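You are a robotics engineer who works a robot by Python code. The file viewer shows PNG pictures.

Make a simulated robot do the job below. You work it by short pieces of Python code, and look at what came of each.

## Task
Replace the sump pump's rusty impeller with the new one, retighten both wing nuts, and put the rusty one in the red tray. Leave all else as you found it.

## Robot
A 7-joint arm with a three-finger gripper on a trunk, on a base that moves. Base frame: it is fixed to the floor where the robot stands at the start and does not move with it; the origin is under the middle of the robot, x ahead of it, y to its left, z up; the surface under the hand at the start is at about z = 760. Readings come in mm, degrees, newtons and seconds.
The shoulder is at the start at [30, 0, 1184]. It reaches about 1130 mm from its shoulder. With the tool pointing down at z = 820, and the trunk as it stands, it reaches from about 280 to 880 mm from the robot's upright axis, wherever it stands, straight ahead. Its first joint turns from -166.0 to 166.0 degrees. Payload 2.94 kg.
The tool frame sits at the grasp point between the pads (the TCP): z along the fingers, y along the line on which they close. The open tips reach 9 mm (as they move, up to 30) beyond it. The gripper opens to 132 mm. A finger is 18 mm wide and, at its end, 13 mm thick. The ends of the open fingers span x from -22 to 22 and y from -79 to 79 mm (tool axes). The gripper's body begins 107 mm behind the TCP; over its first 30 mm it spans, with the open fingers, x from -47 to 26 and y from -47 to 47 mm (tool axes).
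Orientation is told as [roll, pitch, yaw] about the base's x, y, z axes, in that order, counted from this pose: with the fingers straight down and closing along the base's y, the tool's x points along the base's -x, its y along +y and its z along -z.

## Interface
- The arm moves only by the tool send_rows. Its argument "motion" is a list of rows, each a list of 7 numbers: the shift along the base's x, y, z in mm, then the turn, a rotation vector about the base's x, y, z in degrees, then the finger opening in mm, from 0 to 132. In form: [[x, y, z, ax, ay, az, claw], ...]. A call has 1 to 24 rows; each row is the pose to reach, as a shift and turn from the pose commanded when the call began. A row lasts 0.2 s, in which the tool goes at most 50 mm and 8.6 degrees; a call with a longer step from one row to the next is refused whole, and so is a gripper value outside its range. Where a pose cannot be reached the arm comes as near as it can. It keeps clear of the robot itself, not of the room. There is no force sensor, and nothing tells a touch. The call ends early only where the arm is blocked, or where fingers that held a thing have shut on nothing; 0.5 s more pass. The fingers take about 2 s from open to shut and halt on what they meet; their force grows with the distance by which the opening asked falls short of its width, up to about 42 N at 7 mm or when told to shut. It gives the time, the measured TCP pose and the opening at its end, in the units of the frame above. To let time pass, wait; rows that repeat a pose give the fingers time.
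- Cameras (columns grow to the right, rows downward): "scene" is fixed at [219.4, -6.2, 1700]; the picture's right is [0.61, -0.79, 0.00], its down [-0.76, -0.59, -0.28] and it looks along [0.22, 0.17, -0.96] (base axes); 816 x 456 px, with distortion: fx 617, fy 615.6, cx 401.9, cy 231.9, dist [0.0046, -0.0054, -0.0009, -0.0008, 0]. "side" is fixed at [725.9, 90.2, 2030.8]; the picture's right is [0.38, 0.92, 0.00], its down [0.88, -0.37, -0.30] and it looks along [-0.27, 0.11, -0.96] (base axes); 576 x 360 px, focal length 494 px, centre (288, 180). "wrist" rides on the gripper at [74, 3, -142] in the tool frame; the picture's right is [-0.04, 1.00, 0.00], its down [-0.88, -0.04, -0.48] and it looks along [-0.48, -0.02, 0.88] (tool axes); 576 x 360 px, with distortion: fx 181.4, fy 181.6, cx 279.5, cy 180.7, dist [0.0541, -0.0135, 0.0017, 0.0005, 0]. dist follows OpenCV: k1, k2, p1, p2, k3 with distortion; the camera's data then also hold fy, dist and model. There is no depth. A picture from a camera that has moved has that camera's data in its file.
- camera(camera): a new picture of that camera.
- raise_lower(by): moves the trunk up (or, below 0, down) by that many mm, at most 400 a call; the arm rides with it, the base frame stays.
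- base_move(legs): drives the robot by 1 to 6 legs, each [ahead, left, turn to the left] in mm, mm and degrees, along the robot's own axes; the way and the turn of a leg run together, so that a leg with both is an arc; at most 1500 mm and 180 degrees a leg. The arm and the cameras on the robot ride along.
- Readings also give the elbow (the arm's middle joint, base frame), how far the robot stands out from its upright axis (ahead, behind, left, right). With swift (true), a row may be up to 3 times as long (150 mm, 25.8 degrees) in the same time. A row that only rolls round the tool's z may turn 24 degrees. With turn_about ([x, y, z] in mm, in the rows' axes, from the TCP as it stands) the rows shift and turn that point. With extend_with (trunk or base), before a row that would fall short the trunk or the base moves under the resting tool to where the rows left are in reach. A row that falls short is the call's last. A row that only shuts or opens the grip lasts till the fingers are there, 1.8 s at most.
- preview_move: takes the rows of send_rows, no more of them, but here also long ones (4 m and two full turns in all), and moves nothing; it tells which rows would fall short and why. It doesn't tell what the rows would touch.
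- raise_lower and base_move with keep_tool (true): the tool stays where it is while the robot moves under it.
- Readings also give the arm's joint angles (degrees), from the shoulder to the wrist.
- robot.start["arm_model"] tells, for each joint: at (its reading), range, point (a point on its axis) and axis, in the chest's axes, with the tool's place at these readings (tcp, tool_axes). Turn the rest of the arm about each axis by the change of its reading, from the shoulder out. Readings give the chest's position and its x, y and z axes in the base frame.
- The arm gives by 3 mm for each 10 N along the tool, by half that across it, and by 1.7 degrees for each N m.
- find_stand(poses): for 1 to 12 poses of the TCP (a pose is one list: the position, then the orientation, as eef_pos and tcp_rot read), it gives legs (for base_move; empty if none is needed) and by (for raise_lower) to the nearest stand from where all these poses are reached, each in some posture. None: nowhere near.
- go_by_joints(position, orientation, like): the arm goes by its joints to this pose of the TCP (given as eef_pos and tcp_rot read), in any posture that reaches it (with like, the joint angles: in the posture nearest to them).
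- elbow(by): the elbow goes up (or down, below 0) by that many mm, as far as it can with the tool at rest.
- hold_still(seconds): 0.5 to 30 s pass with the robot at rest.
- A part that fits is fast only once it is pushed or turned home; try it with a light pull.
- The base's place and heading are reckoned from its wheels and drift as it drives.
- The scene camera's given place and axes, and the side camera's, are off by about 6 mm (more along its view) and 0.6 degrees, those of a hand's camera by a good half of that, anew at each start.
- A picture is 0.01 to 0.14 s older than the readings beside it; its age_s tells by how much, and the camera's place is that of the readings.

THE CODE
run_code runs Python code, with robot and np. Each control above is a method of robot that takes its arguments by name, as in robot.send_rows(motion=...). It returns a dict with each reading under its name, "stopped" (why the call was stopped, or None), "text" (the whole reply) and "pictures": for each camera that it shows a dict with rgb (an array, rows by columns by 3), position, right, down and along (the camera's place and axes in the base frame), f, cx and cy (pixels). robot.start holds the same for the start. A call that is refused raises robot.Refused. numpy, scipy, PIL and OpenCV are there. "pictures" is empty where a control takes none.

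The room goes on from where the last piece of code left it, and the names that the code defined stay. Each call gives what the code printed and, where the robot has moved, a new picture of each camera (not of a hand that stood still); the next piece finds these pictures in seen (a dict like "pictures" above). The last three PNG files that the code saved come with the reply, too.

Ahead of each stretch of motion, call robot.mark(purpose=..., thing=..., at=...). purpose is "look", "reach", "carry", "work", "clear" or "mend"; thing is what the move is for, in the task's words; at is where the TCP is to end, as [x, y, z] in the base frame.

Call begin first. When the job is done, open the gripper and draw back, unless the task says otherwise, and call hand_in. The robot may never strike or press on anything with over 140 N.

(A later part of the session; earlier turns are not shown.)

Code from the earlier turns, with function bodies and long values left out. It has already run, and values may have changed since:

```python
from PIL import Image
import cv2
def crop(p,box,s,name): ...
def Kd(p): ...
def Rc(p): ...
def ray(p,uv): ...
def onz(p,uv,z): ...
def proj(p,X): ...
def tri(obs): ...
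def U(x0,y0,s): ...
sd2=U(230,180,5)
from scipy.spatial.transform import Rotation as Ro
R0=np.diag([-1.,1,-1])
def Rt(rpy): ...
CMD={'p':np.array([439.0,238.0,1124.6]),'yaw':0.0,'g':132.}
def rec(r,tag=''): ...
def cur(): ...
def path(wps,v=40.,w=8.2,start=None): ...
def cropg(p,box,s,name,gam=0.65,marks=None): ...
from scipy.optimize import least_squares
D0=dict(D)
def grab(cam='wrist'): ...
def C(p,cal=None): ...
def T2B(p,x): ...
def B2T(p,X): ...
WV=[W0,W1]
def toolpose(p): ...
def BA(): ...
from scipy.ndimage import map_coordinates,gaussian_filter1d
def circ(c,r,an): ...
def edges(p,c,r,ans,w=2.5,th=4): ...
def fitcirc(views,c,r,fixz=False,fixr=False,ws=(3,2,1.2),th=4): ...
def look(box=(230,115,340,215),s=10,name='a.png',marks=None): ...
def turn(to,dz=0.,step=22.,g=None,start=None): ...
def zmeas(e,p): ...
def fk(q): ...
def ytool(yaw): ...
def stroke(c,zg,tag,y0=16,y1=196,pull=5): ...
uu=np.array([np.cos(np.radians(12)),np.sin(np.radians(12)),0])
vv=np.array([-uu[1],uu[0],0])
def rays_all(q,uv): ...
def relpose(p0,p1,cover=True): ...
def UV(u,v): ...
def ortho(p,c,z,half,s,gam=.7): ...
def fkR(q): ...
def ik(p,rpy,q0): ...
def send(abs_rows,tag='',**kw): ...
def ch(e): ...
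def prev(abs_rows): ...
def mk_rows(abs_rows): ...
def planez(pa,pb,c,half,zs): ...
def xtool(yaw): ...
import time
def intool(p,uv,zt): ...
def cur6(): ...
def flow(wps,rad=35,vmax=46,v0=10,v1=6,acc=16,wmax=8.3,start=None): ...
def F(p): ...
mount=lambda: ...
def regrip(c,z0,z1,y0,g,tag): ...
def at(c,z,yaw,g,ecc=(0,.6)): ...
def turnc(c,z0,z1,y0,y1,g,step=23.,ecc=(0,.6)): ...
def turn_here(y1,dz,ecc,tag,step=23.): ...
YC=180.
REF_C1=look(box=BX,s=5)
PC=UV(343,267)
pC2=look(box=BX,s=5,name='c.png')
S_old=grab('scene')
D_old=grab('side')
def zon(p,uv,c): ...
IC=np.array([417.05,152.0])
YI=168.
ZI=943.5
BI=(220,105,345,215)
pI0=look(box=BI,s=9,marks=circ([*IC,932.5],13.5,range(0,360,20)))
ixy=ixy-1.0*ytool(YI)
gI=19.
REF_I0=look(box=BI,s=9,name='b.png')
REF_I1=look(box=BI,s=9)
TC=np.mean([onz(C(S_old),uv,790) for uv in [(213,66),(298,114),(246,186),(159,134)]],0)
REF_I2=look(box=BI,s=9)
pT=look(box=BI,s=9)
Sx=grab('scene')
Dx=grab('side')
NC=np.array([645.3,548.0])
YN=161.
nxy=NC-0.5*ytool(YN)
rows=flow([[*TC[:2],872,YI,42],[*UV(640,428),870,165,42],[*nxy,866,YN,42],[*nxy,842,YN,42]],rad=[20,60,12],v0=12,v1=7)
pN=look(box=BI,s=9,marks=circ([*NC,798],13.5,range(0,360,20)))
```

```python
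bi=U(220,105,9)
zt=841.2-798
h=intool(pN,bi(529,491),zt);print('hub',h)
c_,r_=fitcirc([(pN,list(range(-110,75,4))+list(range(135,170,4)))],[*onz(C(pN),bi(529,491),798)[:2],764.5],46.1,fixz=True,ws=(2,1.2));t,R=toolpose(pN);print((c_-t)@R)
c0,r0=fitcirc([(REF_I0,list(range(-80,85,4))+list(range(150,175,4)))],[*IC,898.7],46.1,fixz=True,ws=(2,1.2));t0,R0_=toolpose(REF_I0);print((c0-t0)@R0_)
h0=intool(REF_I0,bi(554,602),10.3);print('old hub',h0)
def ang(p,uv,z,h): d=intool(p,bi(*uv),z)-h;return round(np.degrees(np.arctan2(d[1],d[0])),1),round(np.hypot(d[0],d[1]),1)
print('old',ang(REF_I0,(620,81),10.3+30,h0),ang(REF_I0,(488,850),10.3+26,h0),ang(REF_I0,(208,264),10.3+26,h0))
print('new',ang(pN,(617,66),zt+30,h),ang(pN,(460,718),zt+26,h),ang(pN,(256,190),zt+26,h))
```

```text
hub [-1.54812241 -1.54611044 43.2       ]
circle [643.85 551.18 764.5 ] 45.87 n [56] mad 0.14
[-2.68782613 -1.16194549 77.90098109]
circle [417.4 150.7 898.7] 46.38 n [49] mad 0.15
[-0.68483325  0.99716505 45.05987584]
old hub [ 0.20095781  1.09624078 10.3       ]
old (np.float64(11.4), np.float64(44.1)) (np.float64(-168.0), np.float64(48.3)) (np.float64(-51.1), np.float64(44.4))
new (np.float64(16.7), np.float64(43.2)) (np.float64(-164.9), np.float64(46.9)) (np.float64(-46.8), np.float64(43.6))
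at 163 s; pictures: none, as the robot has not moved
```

```python
nxy=CMD['p'][:2]-1.7*xtool(YN)-2.2*ytool(YN)
e=send([[*nxy,832,YN,42],[*nxy,820,YN,42],[*nxy,812,YN,42],[*nxy,809,YN,42],[*nxy,809,YN,gI]],'grip new');pN1=look(box=BI,s=9,name='b.png')
assert 23<e['open']<28
robot.mark(purpose='carry',thing='new impeller',at=[*ixy,ZI])
rows=flow([[*nxy,850,YN,gI],[*UV(620,420),905,165,gI],[*UV(500,360),1012,170,gI],[*ixy,1016,172,gI],[*ixy,984,172,gI]],rad=[18,50,60,14],vmax=46,v0=8,v1=6,acc=12)
print(len(rows));prev(rows)
for r_ in rows: print(round(r_[:3]@uu),round(r_[:3]@vv),round(r_[2]),end=' | ')
```

```text
56 grip new t 165.1 cmd [644.6 551.1 809. ] 161.0 19.0 | pos [644.8, 551.9, 807.8] [0.2, -0.1, 160.8] open 25.0 q [-41.9, 72.1, 9.5, 38.3, 0.1, 59.8, -119.1] stop None
   chest [7.3, 6.9, 1192.3] [0.0058, 0.0056] off [ 0.2  0.8 -1.2]
view 60 tool [645.19 550.43 806.52] [  0.2   -0.2  160.96] d [ 0.62 -0.68 -2.48]
19
every row is in reach
745 405 817 | 745 405 831 | 735 406 853 | 702 410 869 | 661 415 887 | 621 414 909 | 586 403 936 | 554 387 964 | 522 368 991 | 498 334 1009 | 486 290 1013 | 477 246 1014 | 468 201 1014 | 459 156 1015 | 450 112 1015 | 443 78 1016 | 440 63 1002 | 440 63 990 | 440 63 984 |
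at 165 s; pictures: scene, wrist, side, b.png
```

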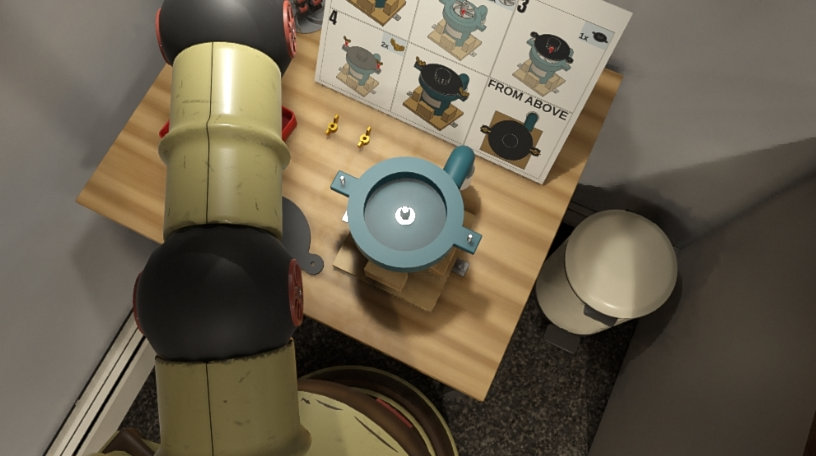

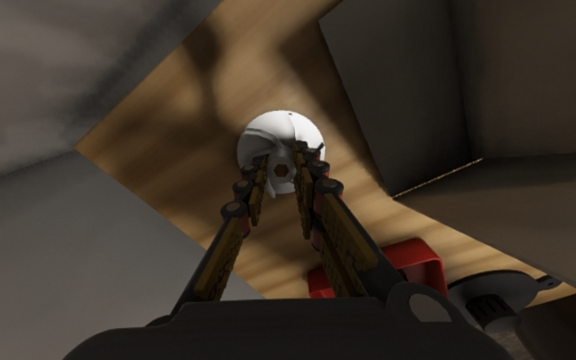

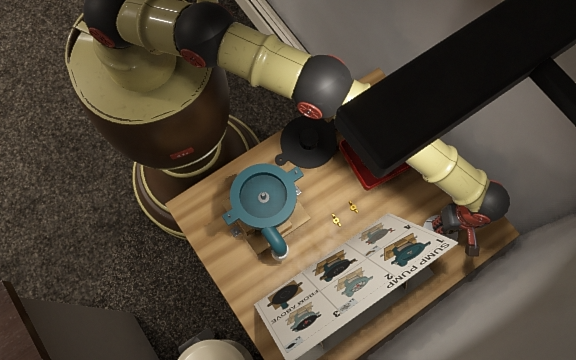

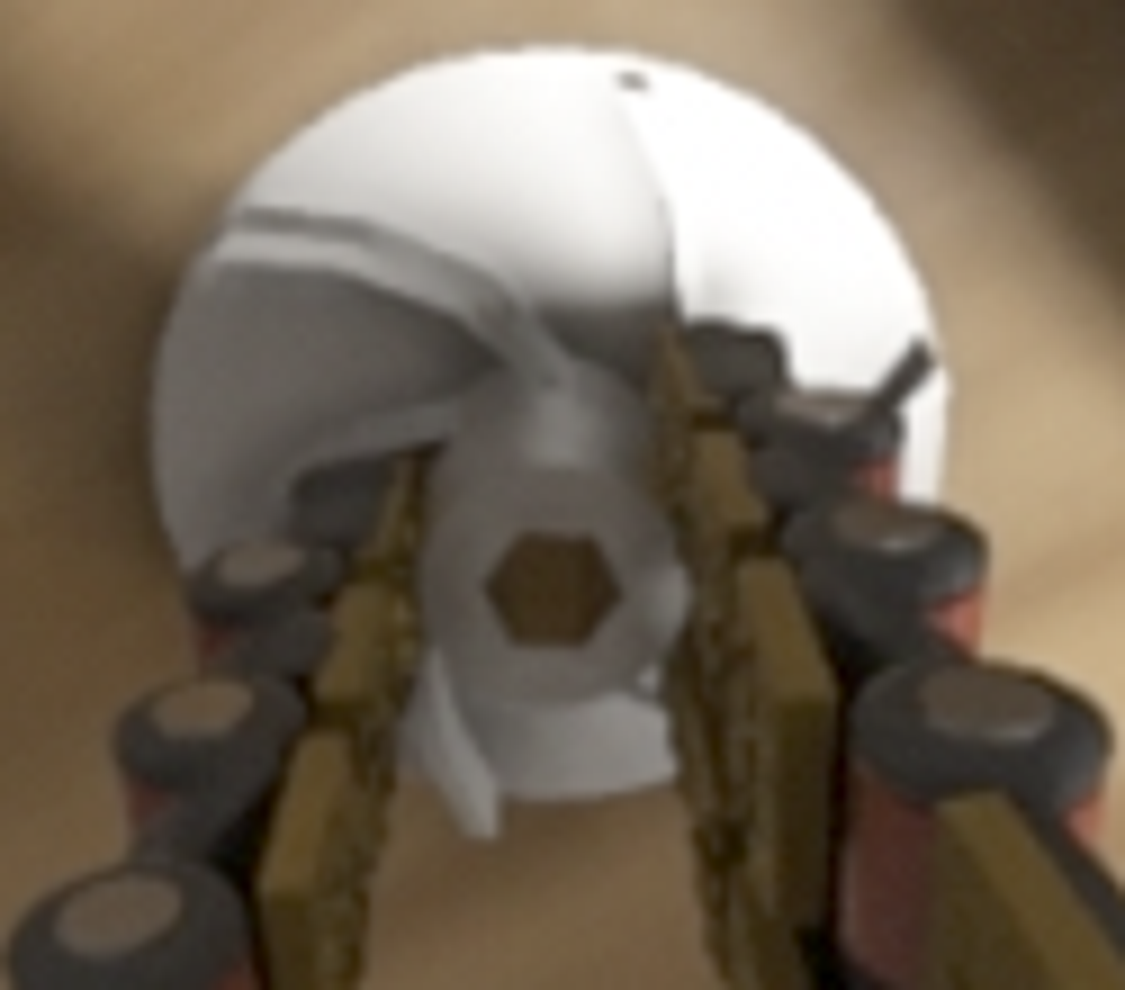

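```python
YJ=169.5
rows=flow([[*nxy,850,YN,gI],[*UV(620,420),905,165,gI],[*UV(500,360),1012,168,gI],[*ixy,1016,YJ,gI],[*ixy,983,YJ,gI]],rad=[18,50,60,14],vmax=46,v0=8,v1=6,acc=12)
e=send(rows,'new above');time.sleep(.3);pN2=look(box=BI,s=9)
B2=(195,60,400,235)
Image.fromarray(np.hstack([cropg(p,B2,3.6,None) for p in (REF_I2,pN2)])).save('b.png')
def toolcirc(p,ct,r,ans,ws=(2,1.2),fixr=False,fixz=True,th=4):
    # circle in the tool frame: a copy of the picture whose 'world' is the tool frame turned upright
    q=dict(p);t,R=toolpose(p);M=R@R0
    q['position']=(np.array(p['position'])-t)@M;q['right'],q['down'],q['along']=Rc(p)@M
    c,r=fitcirc([(q,180-np.array(list(ans)))],np.array(ct)*[-1,1,-1],r,fixz=fixz,fixr=fixr,ws=ws,th=th);return (c*[-1,1,-1]).round(2),round(r,2)
for p,z in ((REF_I2,981.3),(pN2,982.8)):
    print('housing outer',toolcirc(p,[0,1,z-918.4],77.3,list(range(-95,-20,3))+list(range(20,50,3))+list(range(82,100,3))+list(range(172,189,2)),ws=(2.5,1.2)))
    print('housing inner',toolcirc(p,[0,1,z-918.4],55.7,list(range(-100,100,3)),ws=(1.5,1.)))
    print('disc',toolcirc(p,[0,1,45],46.3,list(range(-95,90,3))+list(range(172,186,2)),ws=(1.5,1.)))
```

```text
57 new above t 170.1 cmd [416.8 153.2 983. ] 169.5 19.0 | pos [417.6, 152.9, 981.9] [0.3, -0.2, 169.2] open 25.0 q [-21.7, -0.8, 35.0, 113.5, -0.3, 32.3, -147.3] stop None
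   chest [4.1, 2.6, 1192.8] [0.0035, 0.002] off [ 0.8 -0.3 -1.1]
view 61 tool [417.36 153.28 982.53] [  0.26  -0.13 169.13] d [ 0.52  0.11 -0.47]
circle [  0.81   0.94 -62.9 ] 78.2 n [50] mad 0.11
housing outer (array([-0.81,  0.94, 62.9 ]), np.float64(78.2))
circle [  0.37   0.94 -62.9 ] 55.75 n [67] mad 0.09
housing inner (array([-0.37,  0.94, 62.9 ]), np.float64(55.75))
circle [  0.59   0.82 -45.  ] 46.43 n [69] mad 0.08
disc (array([-0.59,  0.82, 45.  ]), np.float64(46.43))
circle [  0.89   0.14 -64.4 ] 78.28 n [50] mad 0.14
housing outer (array([-0.89,  0.14, 64.4 ]), np.float64(78.28))
circle [  0.34   0.23 -64.4 ] 55.75 n [67] mad 0.07
housing inner (array([-0.34,  0.23, 64.4 ]), np.float64(55.75))
circle [ -0.37   0.88 -45.  ] 45.96 n [69] mad 0.07
disc (array([ 0.37,  0.88, 45.  ]), np.float64(45.96))
at 170 s; pictures: scene, wrist, side, a.png, b.png
```

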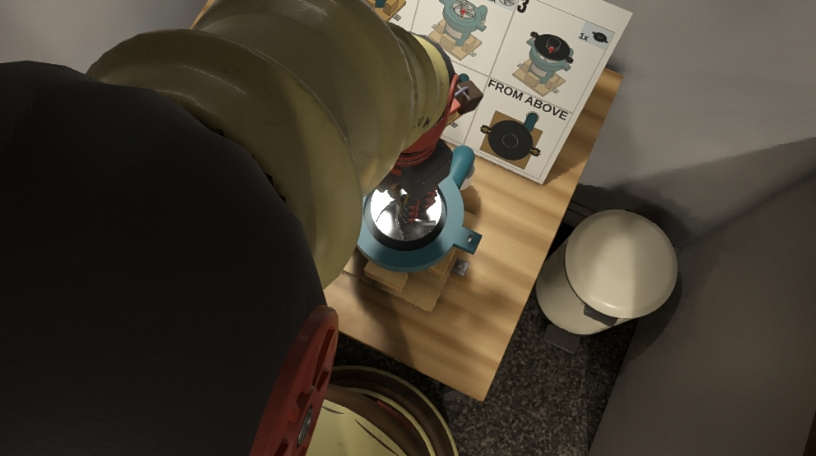

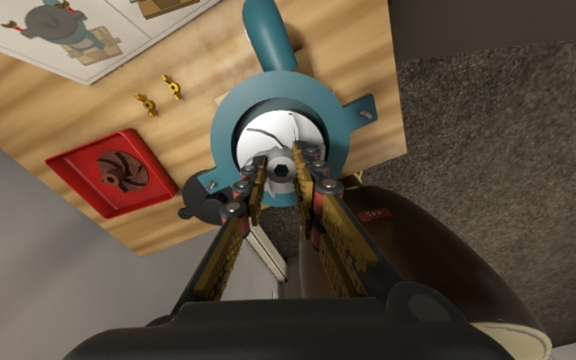

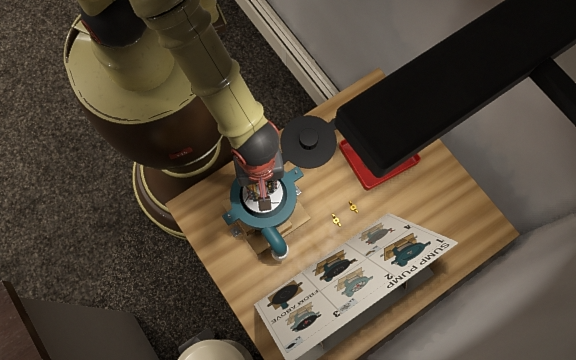

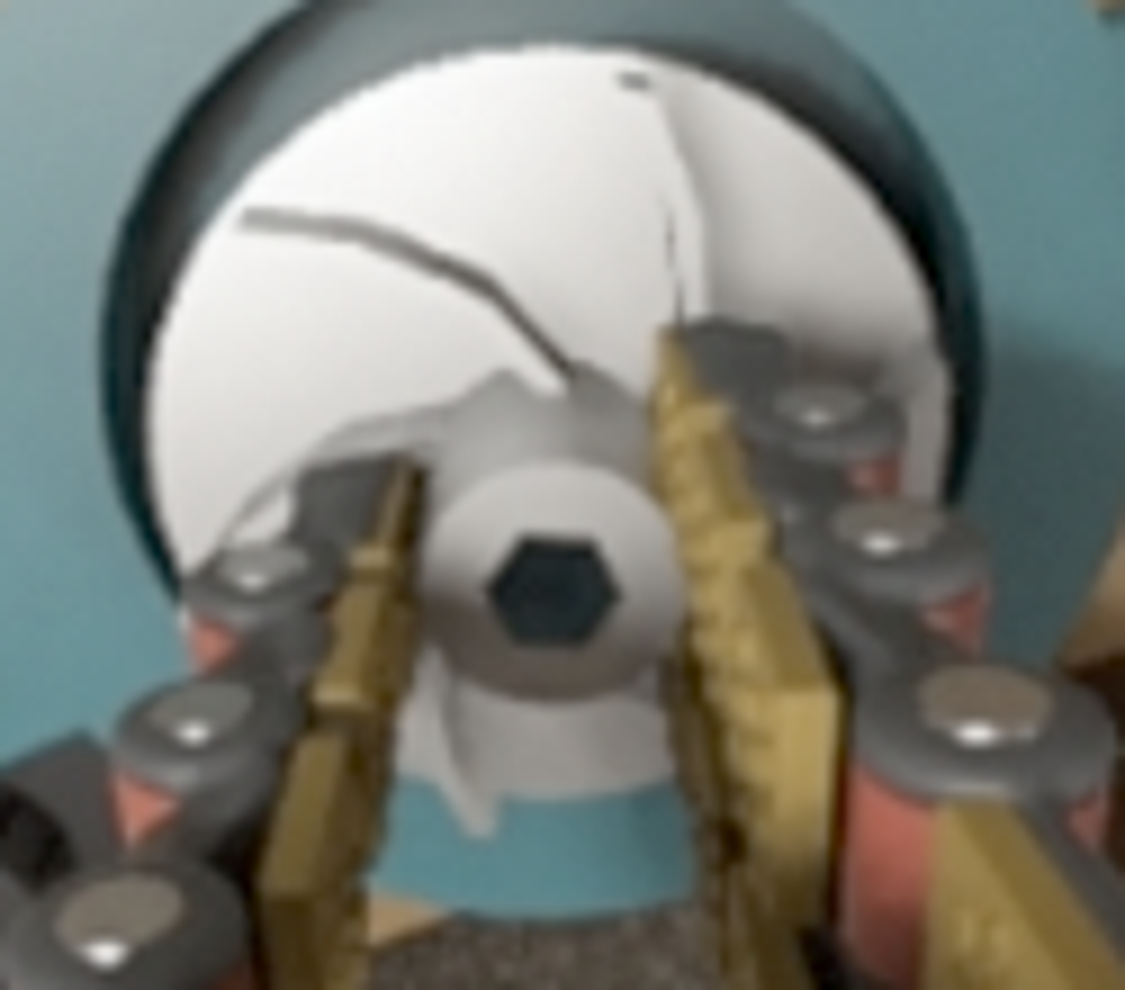

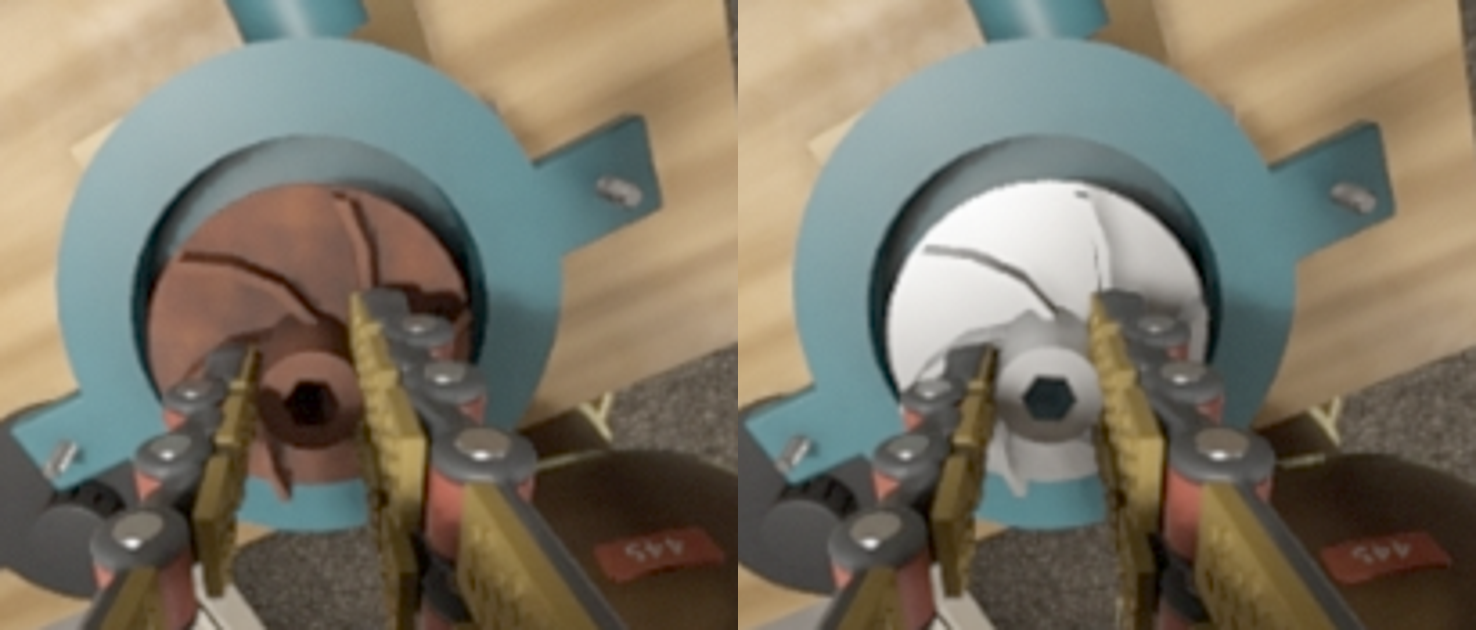

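```python
jxy=CMD['p'][:2]-0.35*xtool(YJ)-0.8*ytool(YJ);YJ=169.8
robot.mark(purpose='work',thing='new impeller',at=[*jxy,944])
e=send([[*jxy,z,YJ,gI] for z in (980,977,974,971,968,965)],'enter');time.sleep(.3);p=look(box=BI,s=9,name='b.png')
zz=zmeas(e,p)
if zz<966.5:
    e=send([[*jxy,z,YJ,gI] for z in (961,956,951,947,944,941,939)],'seat');time.sleep(.3);p=look(box=BI,s=9)
```

```text
58 enter t 171.6 cmd [416.6 154.  965. ] 169.8 19.0 | pos [416.5, 155.2, 963.7] [0.3, 0.1, 169.7] open 25.0 q [-21.8, 0.6, 36.3, 113.2, -0.4, 29.8, -147.5] stop None
   chest [4.3, 2.4, 1192.8] [0.0037, 0.0019] off [-0.1  1.2 -1.3]
view 62 tool [417.06 152.14 964.83] [  0.12   0.19 169.65] d [ 0.42 -1.88 -0.17]
59 seat t 173.2 cmd [416.6 154.  939. ] 169.8 19.0 | pos [417.1, 154.2, 945.3] [0.3, 0.1, 169.7] open 25.0 q [-21.8, 2.6, 37.6, 112.1, -0.4, 27.6, -147.6] stop None
   chest [1.2, 1.6, 1194.9] [0.0015, 0.001] off [0.5 0.2 6.3]
view 63 tool [417.5  153.66 945.8 ] [  0.17   0.13 169.64] d [ 0.86 -0.36  6.8 ]
at 173 s; pictures: scene, wrist, side, b.png, a.png
```

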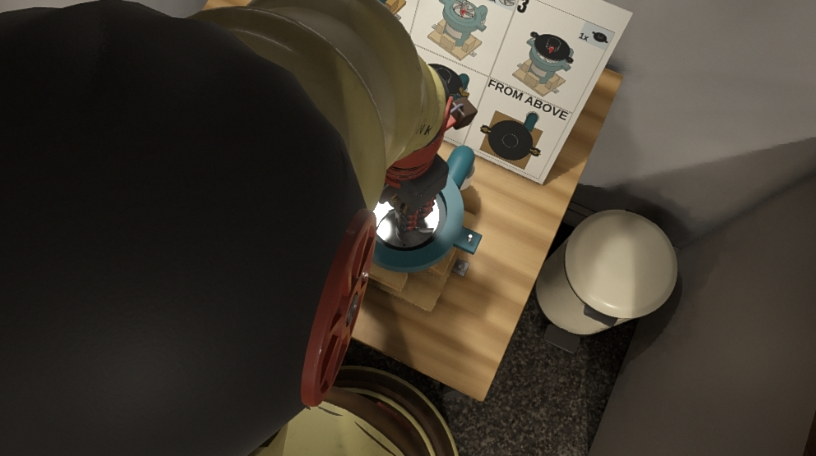

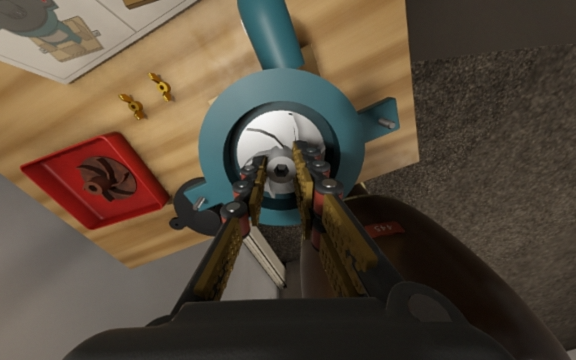

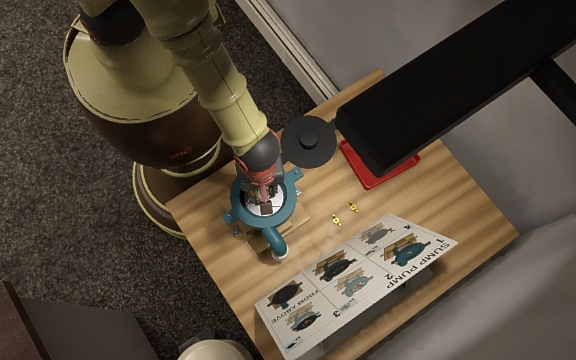

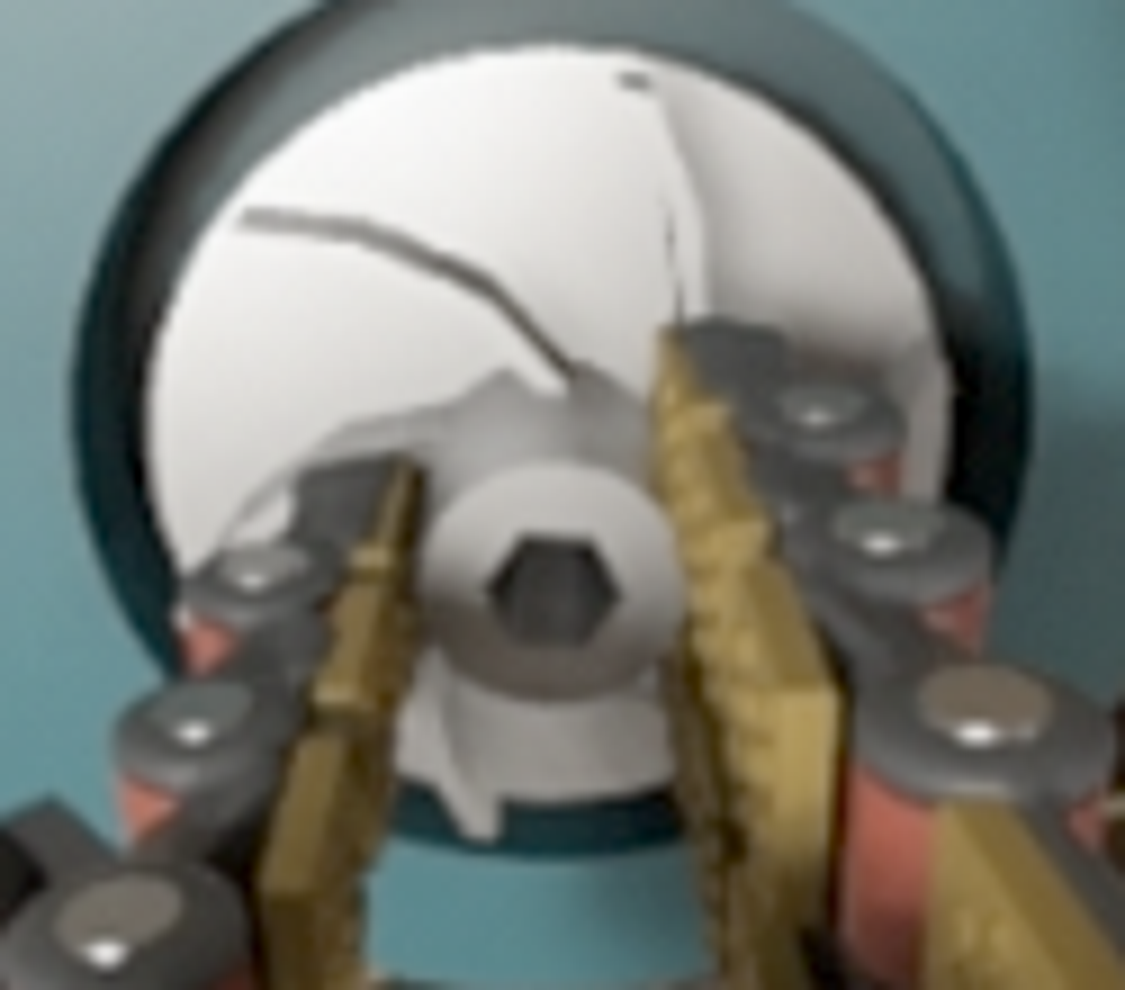

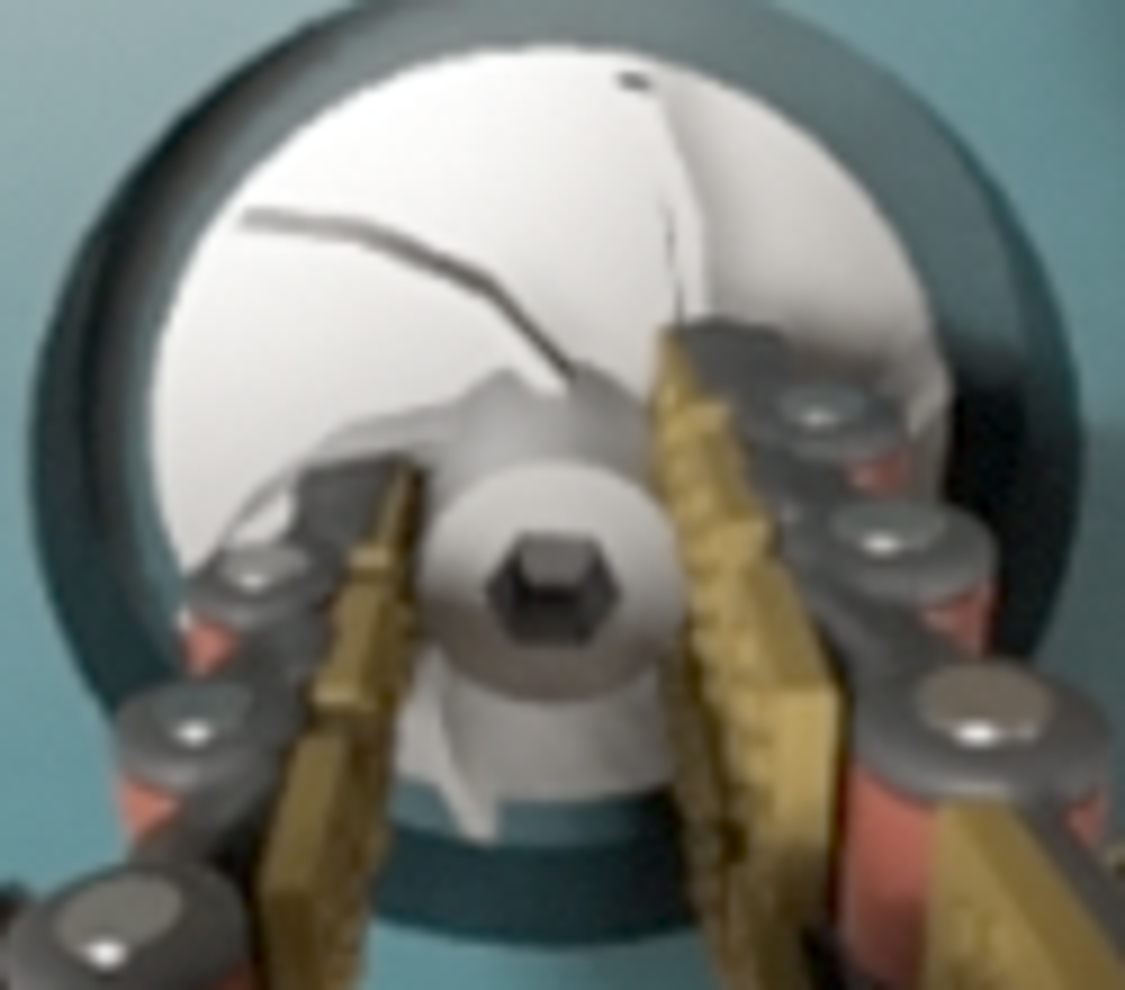

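```python
def housing(p,z=26.): return toolcirc(p,[0,1,z],55.7,list(range(-105,105,3))+list(range(172,189,2)),ws=(2.5,1.2,1.),fixr=True,fixz=False)[0]
print('old seated',housing(REF_I0,24.4),'now',housing(p))
e=send([[*jxy,z,YJ,gI] for z in (936.5,934.5)],'press');time.sleep(.4);p=look(box=BI,s=9,name='b.png');print(housing(p))
```

```text
circle [  0.3   1.  -24.4] 55.7 n [79] mad 0.05
circle [  0.01   1.37 -27.05] 55.7 n [79] mad 0.07
old seated [-0.3  1.  24.4] now [-0.01  1.37 27.05]
60 press t 174.1 cmd [416.6 154.  934.5] 169.8 19.0 | pos [417.1, 154.3, 945.2] [0.4, 0.2, 169.7] open 25.0 q [-21.9, 4.2, 35.3, 113.4, -0.8, 27.0, -147.1] stop None
   chest [0.5, 0.2, 1193.5] [0.0006, 0.0005] off [ 0.5  0.3 10.7]
view 64 tool [417.13 153.35 946.1 ] [  0.22   0.2  169.68] d [ 0.49 -0.67 11.6 ]
circle [  0.06   1.35 -26.85] 55.7 n [79] mad 0.09
[-0.06  1.35 26.85]
at 174 s; pictures: scene, wrist, side, b.png
```

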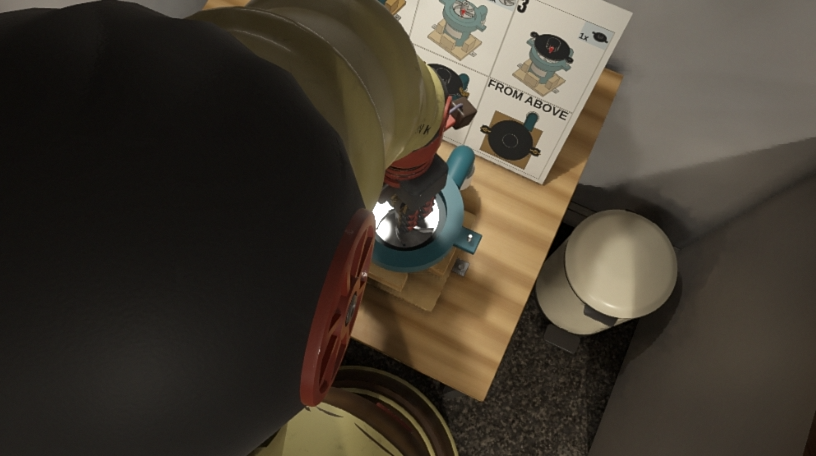

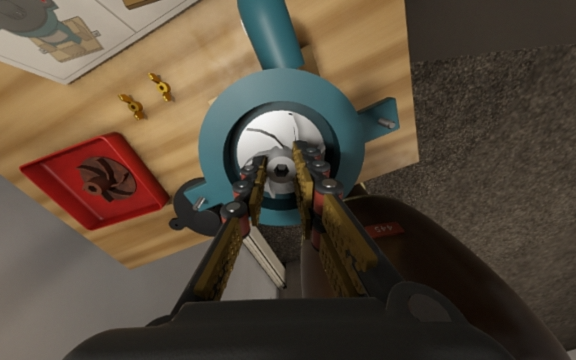

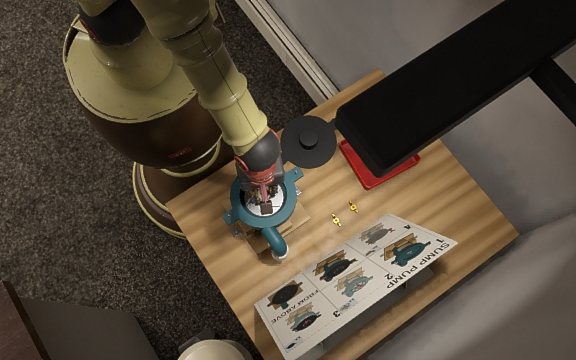

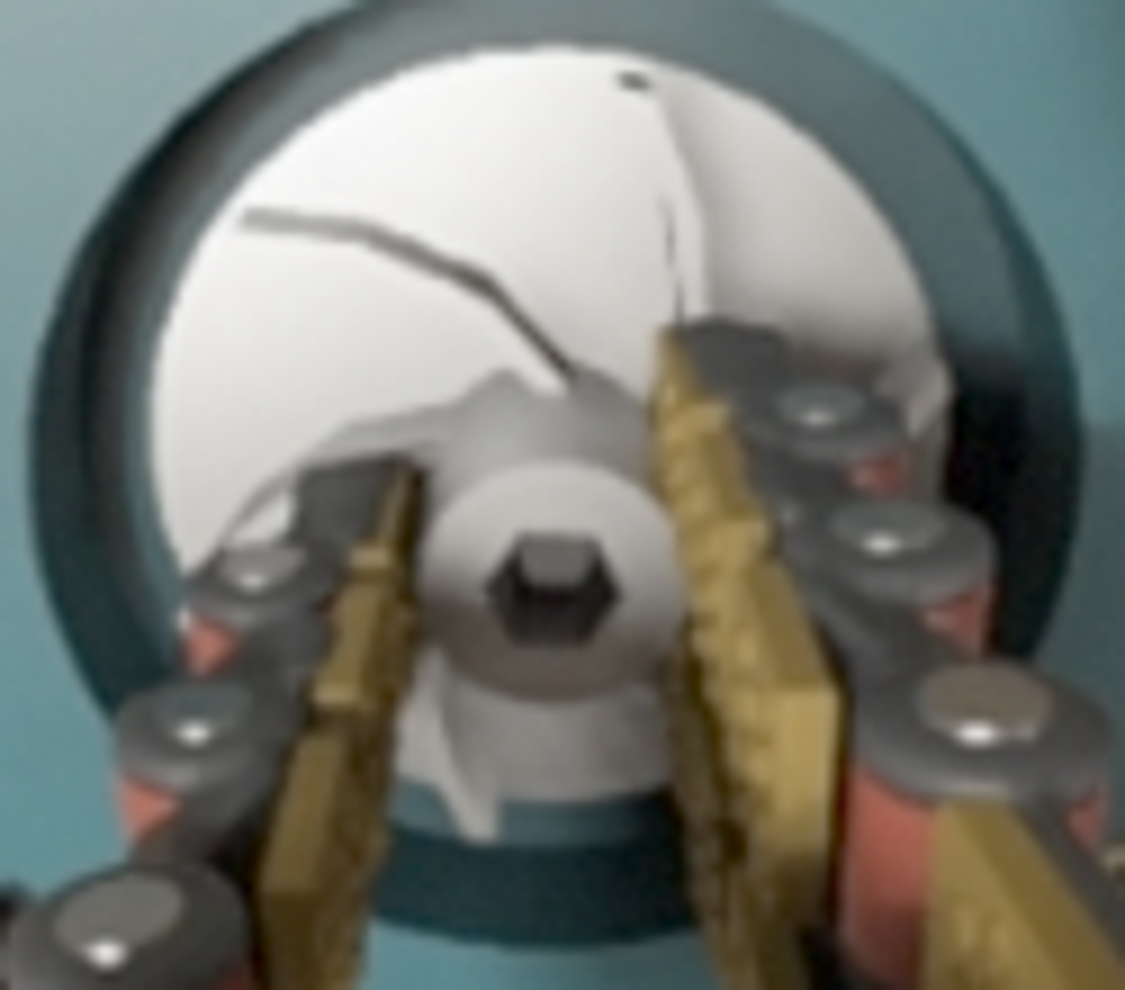

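```python
e=send([[*jxy,z,YJ,gI] for z in (941,946,948.5)],'light pull');time.sleep(.5);p=look(box=BI,s=9,name='b.png');print(housing(p))
```

```text
61 light pull t 175.1 cmd [416.6 154.  948.5] 169.8 19.0 | pos [416.8, 153.7, 946.5] [0.3, 0.2, 169.7] open 25.0 q [-21.8, 3.5, 35.2, 114.2, -0.5, 26.9, -147.5] stop None
   chest [4.3, 2.2, 1194.2] [0.0036, 0.0019] off [ 0.2 -0.3 -2. ]
view 65 tool [416.35 152.81 947.5 ] [  0.2    0.13 169.7 ] d [-0.29 -1.2  -1.  ]
circle [ -0.12   1.28 -28.56] 55.7 n [79] mad 0.08
[ 0.12  1.28 28.56]
at 175 s; pictures: scene, wrist, side, b.png
```

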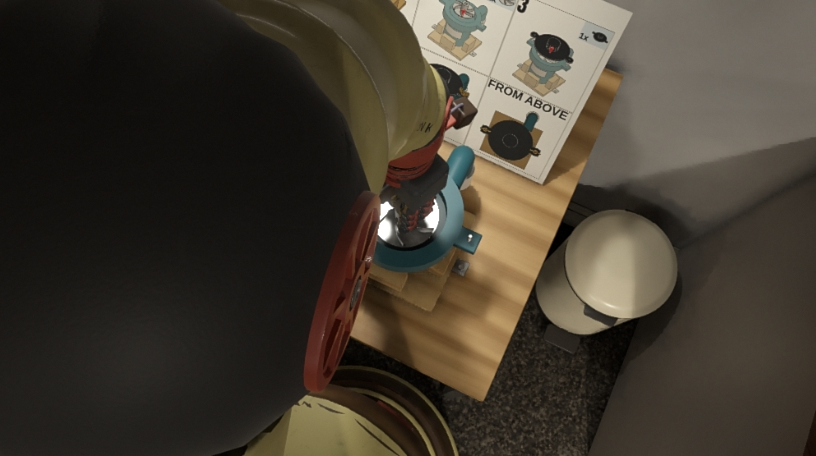

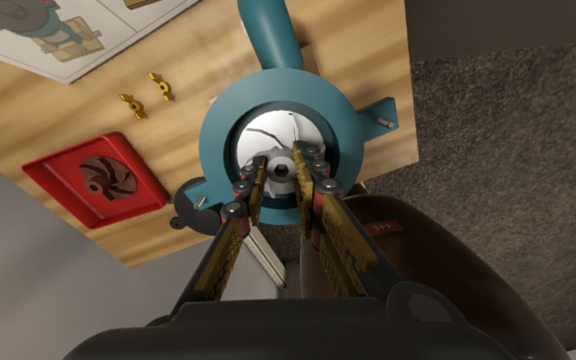

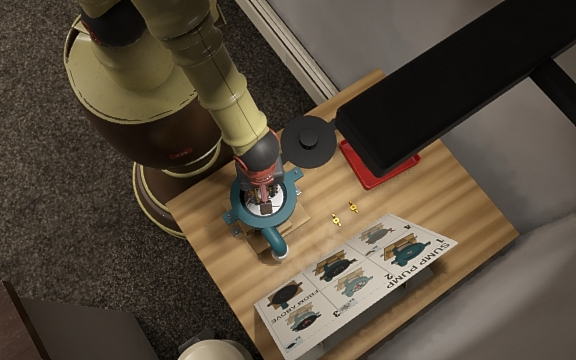

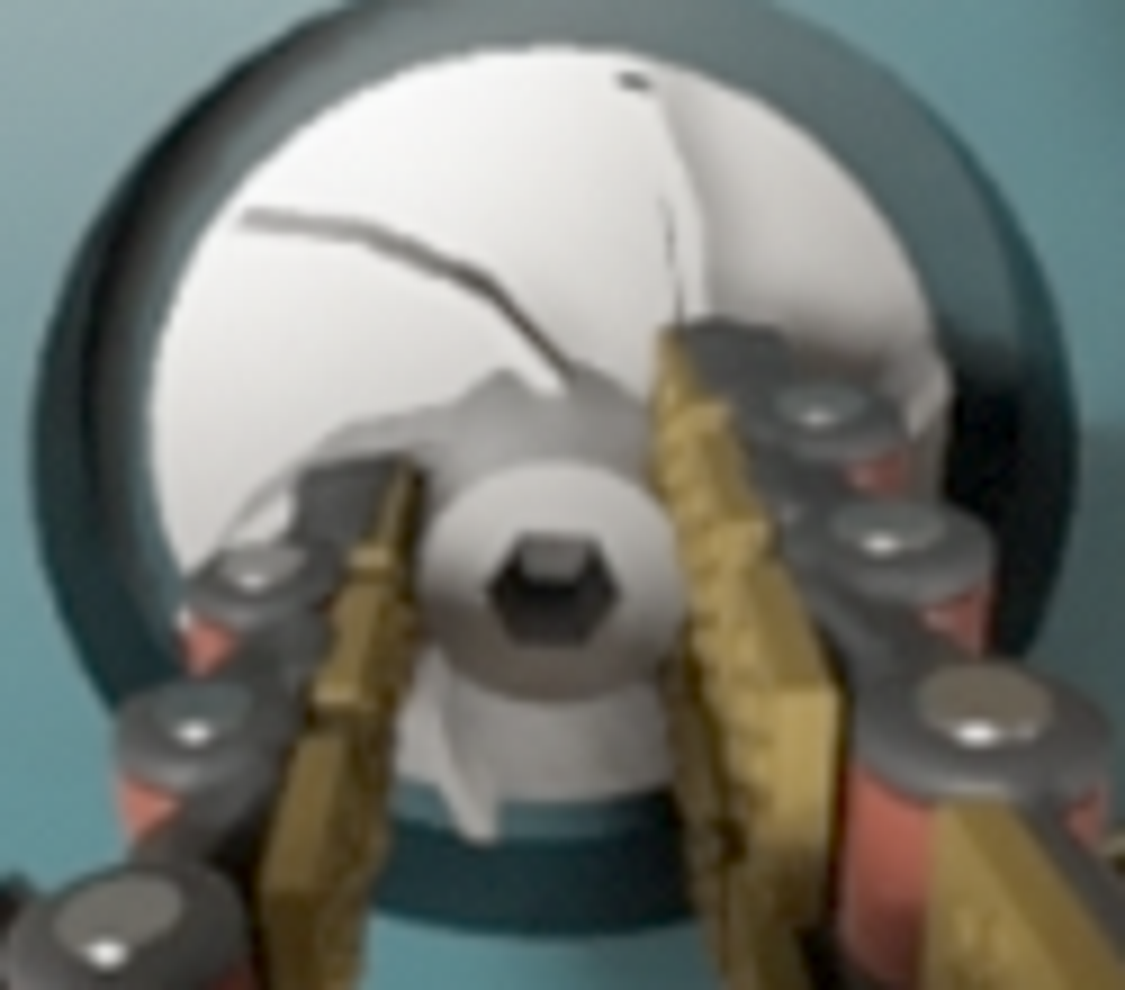

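```python
DA=list(range(-80,50,3))+list(range(174,186,2))
for n,p_ in (('open',pI0),('gripped',REF_I0),('+13',REF_I1),('tray',pT)):
    print(n)
    if n!='tray': print('  housing',housing(p_,24.4 if n!='+13' else 38))
    print('  disc',toolcirc(p_,[-.5,.5,45],46.3,DA,ws=(2,1.2,1.),fixr=True)[0],toolcirc(p_,[0,.5,10.3],13.5,list(range(-60,60,5))+list(range(130,230,5)),ws=(2,1.2,1.),th=2))
print('new');print(toolcirc(WV[64],[1.3,1,10.3],13.5,list(range(-60,60,5))+list(range(130,230,5)),ws=(2,1.2,1.),th=2))
def toolpic(p):
    q=dict(p);t,R=toolpose(p);M=R@R0
    q['position']=(np.array(p['position'])-t)@M;q['right'],q['down'],q['along']=Rc(p)@M;return q
def align(pa,pb,Y,x0,free=(0,1,3),grad=False):
    # rigid shift (x,y,z,yaw) of the points Y (upright tool frame) from picture a to b
    f=lambda p:cv2.GaussianBlur(np.log(p['rgb'].astype(float).mean(2)+15),(0,0),.7)
    a,b=f(pa),f(pb)
    if grad: a,b=[cv2.GaussianBlur(np.hypot(*np.gradient(i)),(0,0),.6)**.5 for i in (a,b)]
    qa,qb=C(toolpic(pa)),C(toolpic(pb));w=proj(qa,Y);ref=map_coordinates(a,[w[:,1],w[:,0]],order=3);ref=(ref-ref.mean())/ref.std()
    x=np.array(x0,float)
    def res(v):
        x[list(free)]=v;w=proj(qb,Y@Ro.from_euler('z',x[3],degrees=True).as_matrix().T+x[:3]);s=map_coordinates(b,[w[:,1],w[:,0]],order=3);return (s-s.mean())/s.std()-ref
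    s=least_squares(res,x[list(free)],loss='soft_l1',f_scale=.3,diff_step=1e-3);res(s.x);return x.round(2),round(np.std(s.fun),2)
Yd=np.array([[r*np.cos(a),r*np.sin(a),-39] for r in np.arange(27,48,.7) for a in np.radians(np.arange(150,255,1.))])
Yh=np.array([[r*np.cos(a),r*np.sin(a),-24.4] for r in np.arange(72,113,1) for a in np.radians(np.r_[np.arange(95,150,.7),np.arange(200,302,.7)])])
print('impeller',align(pI0,REF_I0,Yd,[.1,1.5,0,.1]),'housing',align(pI0,REF_I0,Yh,[.1,1.5,0.1,.1],free=(0,1,2,3)))
Image.fromarray(np.hstack([cropg(p_,(266,156,298,188),11,None) for p_ in (pI0,REF_I0,WV[64],WV[65])])).save('a.png')
```

```text
open
circle [  0.42  -0.59 -24.25] 55.7 n [77] mad 0.08
  housing [-0.42 -0.59 24.25]
circle [  0.74  -0.41 -45.  ] 46.3 n [50] mad 0.11
circle [  0.26  -0.65 -10.3 ] 13.56 n [44] mad 0.09
  disc [-0.74 -0.41 45.  ] (array([-0.26, -0.65, 10.3 ]), np.float64(13.56))
gripped
circle [  0.3   1.  -24.4] 55.7 n [79] mad 0.05
  housing [-0.3  1.  24.4]
circle [  0.56   1.14 -45.  ] 46.3 n [50] mad 0.06
circle [ -0.07   1.25 -10.3 ] 13.52 n [44] mad 0.1
  disc [-0.56  1.14 45.  ] (array([ 0.07,  1.25, 10.3 ]), np.float64(13.52))
+13
circle [ -0.13   1.11 -37.67] 55.7 n [79] mad 0.07
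  housing [ 0.13  1.11 37.67]
circle [  0.56   0.76 -45.  ] 46.3 n [50] mad 0.13
circle [ -0.1   1.2 -10.3] 13.51 n [44] mad 0.11
  disc [-0.56  0.76 45.  ] (array([ 0.1,  1.2, 10.3]), np.float64(13.51))
tray
circle [  0.32   1.   -45.  ] 46.3 n [47] mad 0.1
circle [  0.02   1.12 -10.3 ] 13.57 n [44] mad 0.1
  disc [-0.32  1.   45.  ] (array([-0.02,  1.12, 10.3 ]), np.float64(13.57))
new
circle [ -1.64   1.04 -10.3 ] 13.2 n [43] mad 0.08
(array([ 1.64,  1.04, 10.3 ]), np.float64(13.2))
impeller (array([-0.28,  1.6 ,  0.  ,  0.93]), np.float64(0.16)) housing (array([-0.22,  1.1 , -0.05,  0.12]), np.float64(0.18))
at 175 s; pictures: a.png
```

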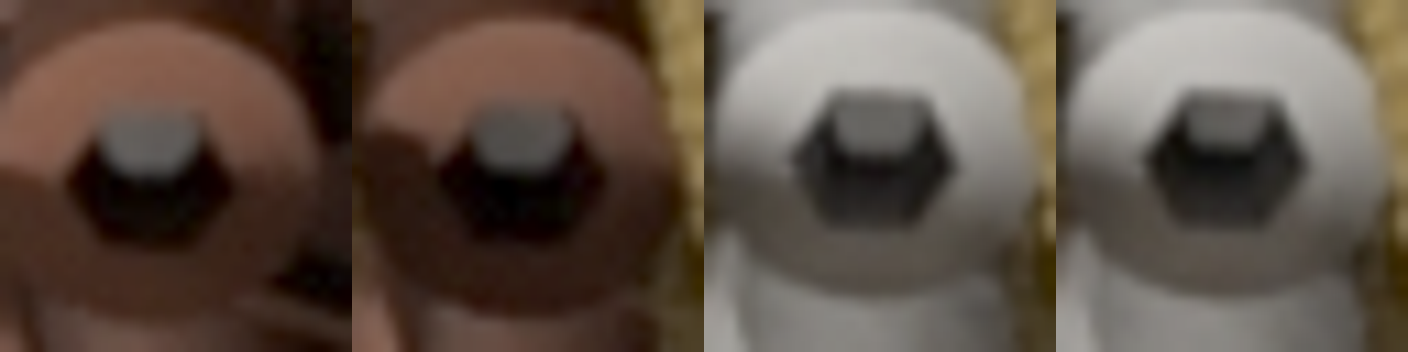

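```python
e=send([[*jxy,z,YJ,gI] for z in (944,939,935,932)],'press2');time.sleep(.4);p=look(name=None);print(housing(p))
robot.mark(purpose='clear',thing='new impeller',at=[*jxy,1000])
e=send([[*jxy,939,YJ,gI],[*jxy,944.5,YJ,gI],[*jxy,944.5,YJ,42]],'rel new');pI9=look(box=BI,s=9,name='c.png');print(housing(pI9))
print(toolcirc(pI9,[-.5,.5,45],46.3,DA,ws=(2,1.2,1.),fixr=True)[0],toolcirc(pI9,[0,.5,10.3],13.5,list(range(-60,60,5))+list(range(130,230,5)),ws=(2,1.2,1.),th=2))
print('cover in hand',toolcirc(REF_C1,[0,0,1],25.2,list(range(-60,60,5))+list(range(130,230,5))),'after release',toolcirc(pC2,[0,0,0],25.2,list(range(-60,60,5))+list(range(130,230,5)),th=2))
robot.mark(purpose='reach',thing='pump cover',at=[*PC,798])
rows=flow([[*jxy,1000,YJ,44],[*PC,995,YC,66],[*PC,798,YC,66]],rad=[16,40],v0=10,v1=6)
e=send(rows,'at cover');pC3=look(name=None)
S_new=grab('scene');D_new=grab('side');A=range(0,360,6)
for s_,d_ in ((S_old,D_old),(S_new,D_new)):
    fitcirc([(s_,A),(d_,A)],[*IC,932.5],13.5,ws=(1.5,1.2),th=2);fitcirc([(s_,A),(d_,A)],[*IC,898],46.1,ws=(1.5,1.2),th=2)
Image.fromarray(np.hstack([cropg(p_,(365,170,445,255),8,None) for p_ in (S_old,S_new)])).save('a.png')
Image.fromarray(np.hstack([cropg(p_,(238,170,288,220),13,None) for p_ in (D_old,D_new)])).save('b.png')
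```

```text
62 press2 t 176.2 cmd [416.6 154.  932. ] 169.8 19.0 | pos [416.9, 154.1, 943.3] [0.4, 0.1, 169.7] open 25.0 q [-21.9, 4.6, 35.4, 113.3, -0.8, 26.8, -147.2] stop None
   chest [1.7, 2.0, 1193.1] [0.0007, 0.0009] off [ 0.3  0.1 11.3]
view 66 tool [417.79 153.66 941.9 ] [  0.25   0.12 169.81] d [ 1.15 -0.36  9.9 ]
circle [  0.     1.27 -23.64] 55.7 n [79] mad 0.07
[-0.    1.27 23.64]
63 rel new t 177.3 cmd [416.6 154.  944.5] 169.8 42.0 | pos [417.5, 154.2, 945.1] [0.2, 0.0, 170.0] open 41.6 q [-21.7, 4.0, 35.3, 113.8, -0.1, 26.8, -148.0] stop None
   chest [4.2, 1.9, 1193.1] [0.0033, 0.002] off [0.9 0.2 0.6]
view 67 tool [416.51 153.94 944.35] [  0.21  -0.06 169.96] d [-0.14 -0.08 -0.15]
circle [  0.02   1.61 -25.45] 55.7 n [77] mad 0.07
[-0.02  1.61 25.45]
circle [  0.26   1.02 -45.  ] 46.3 n [50] mad 0.08
circle [ -0.87   1.22 -10.3 ] 13.38 n [44] mad 0.08
[-0.26  1.02 45.  ] (array([ 0.87,  1.22, 10.3 ]), np.float64(13.38))
circle [ 0.79 -0.05 -1.  ] 25.12 n [37] mad 0.06
circle [ 0.58 -0.26  0.  ] 25.21 n [42] mad 0.16
cover in hand (array([-0.79, -0.05,  1.  ]), np.float64(25.12)) after release (array([-0.58, -0.26, -0.  ]), np.float64(25.21))
64 at cover t 180.6 cmd [280.  332.5 798. ] 180.0 66.0 | pos [279.5, 333.3, 798.2] [0.1, 0.0, 179.9] open 65.2 q [-53.2, 19.3, 44.7, 105.1, 0.1, 10.7, -126.7] stop None
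   chest [3.6, 4.5, 1193.8] [0.0028, 0.0039] off [-0.5  0.8  0.2]
view 68 tool [280.01 331.37 798.12] [  0.13  -0.04 179.76] d [ 0.02 -1.11  0.12]
circle [417.14 151.97 932.44] 13.56 n [60, 60] mad 0.25
circle [417.13 151.8  897.83] 46.15 n [60, 60] mad 0.24
circle [417.08 152.09 931.31] 13.38 n [26, 59] mad 0.29
circle [417.31 152.3  899.29] 46.56 n [60, 60] mad 0.23
at 181 s; pictures: scene, wrist, side, c.png, a.png, b.png
```

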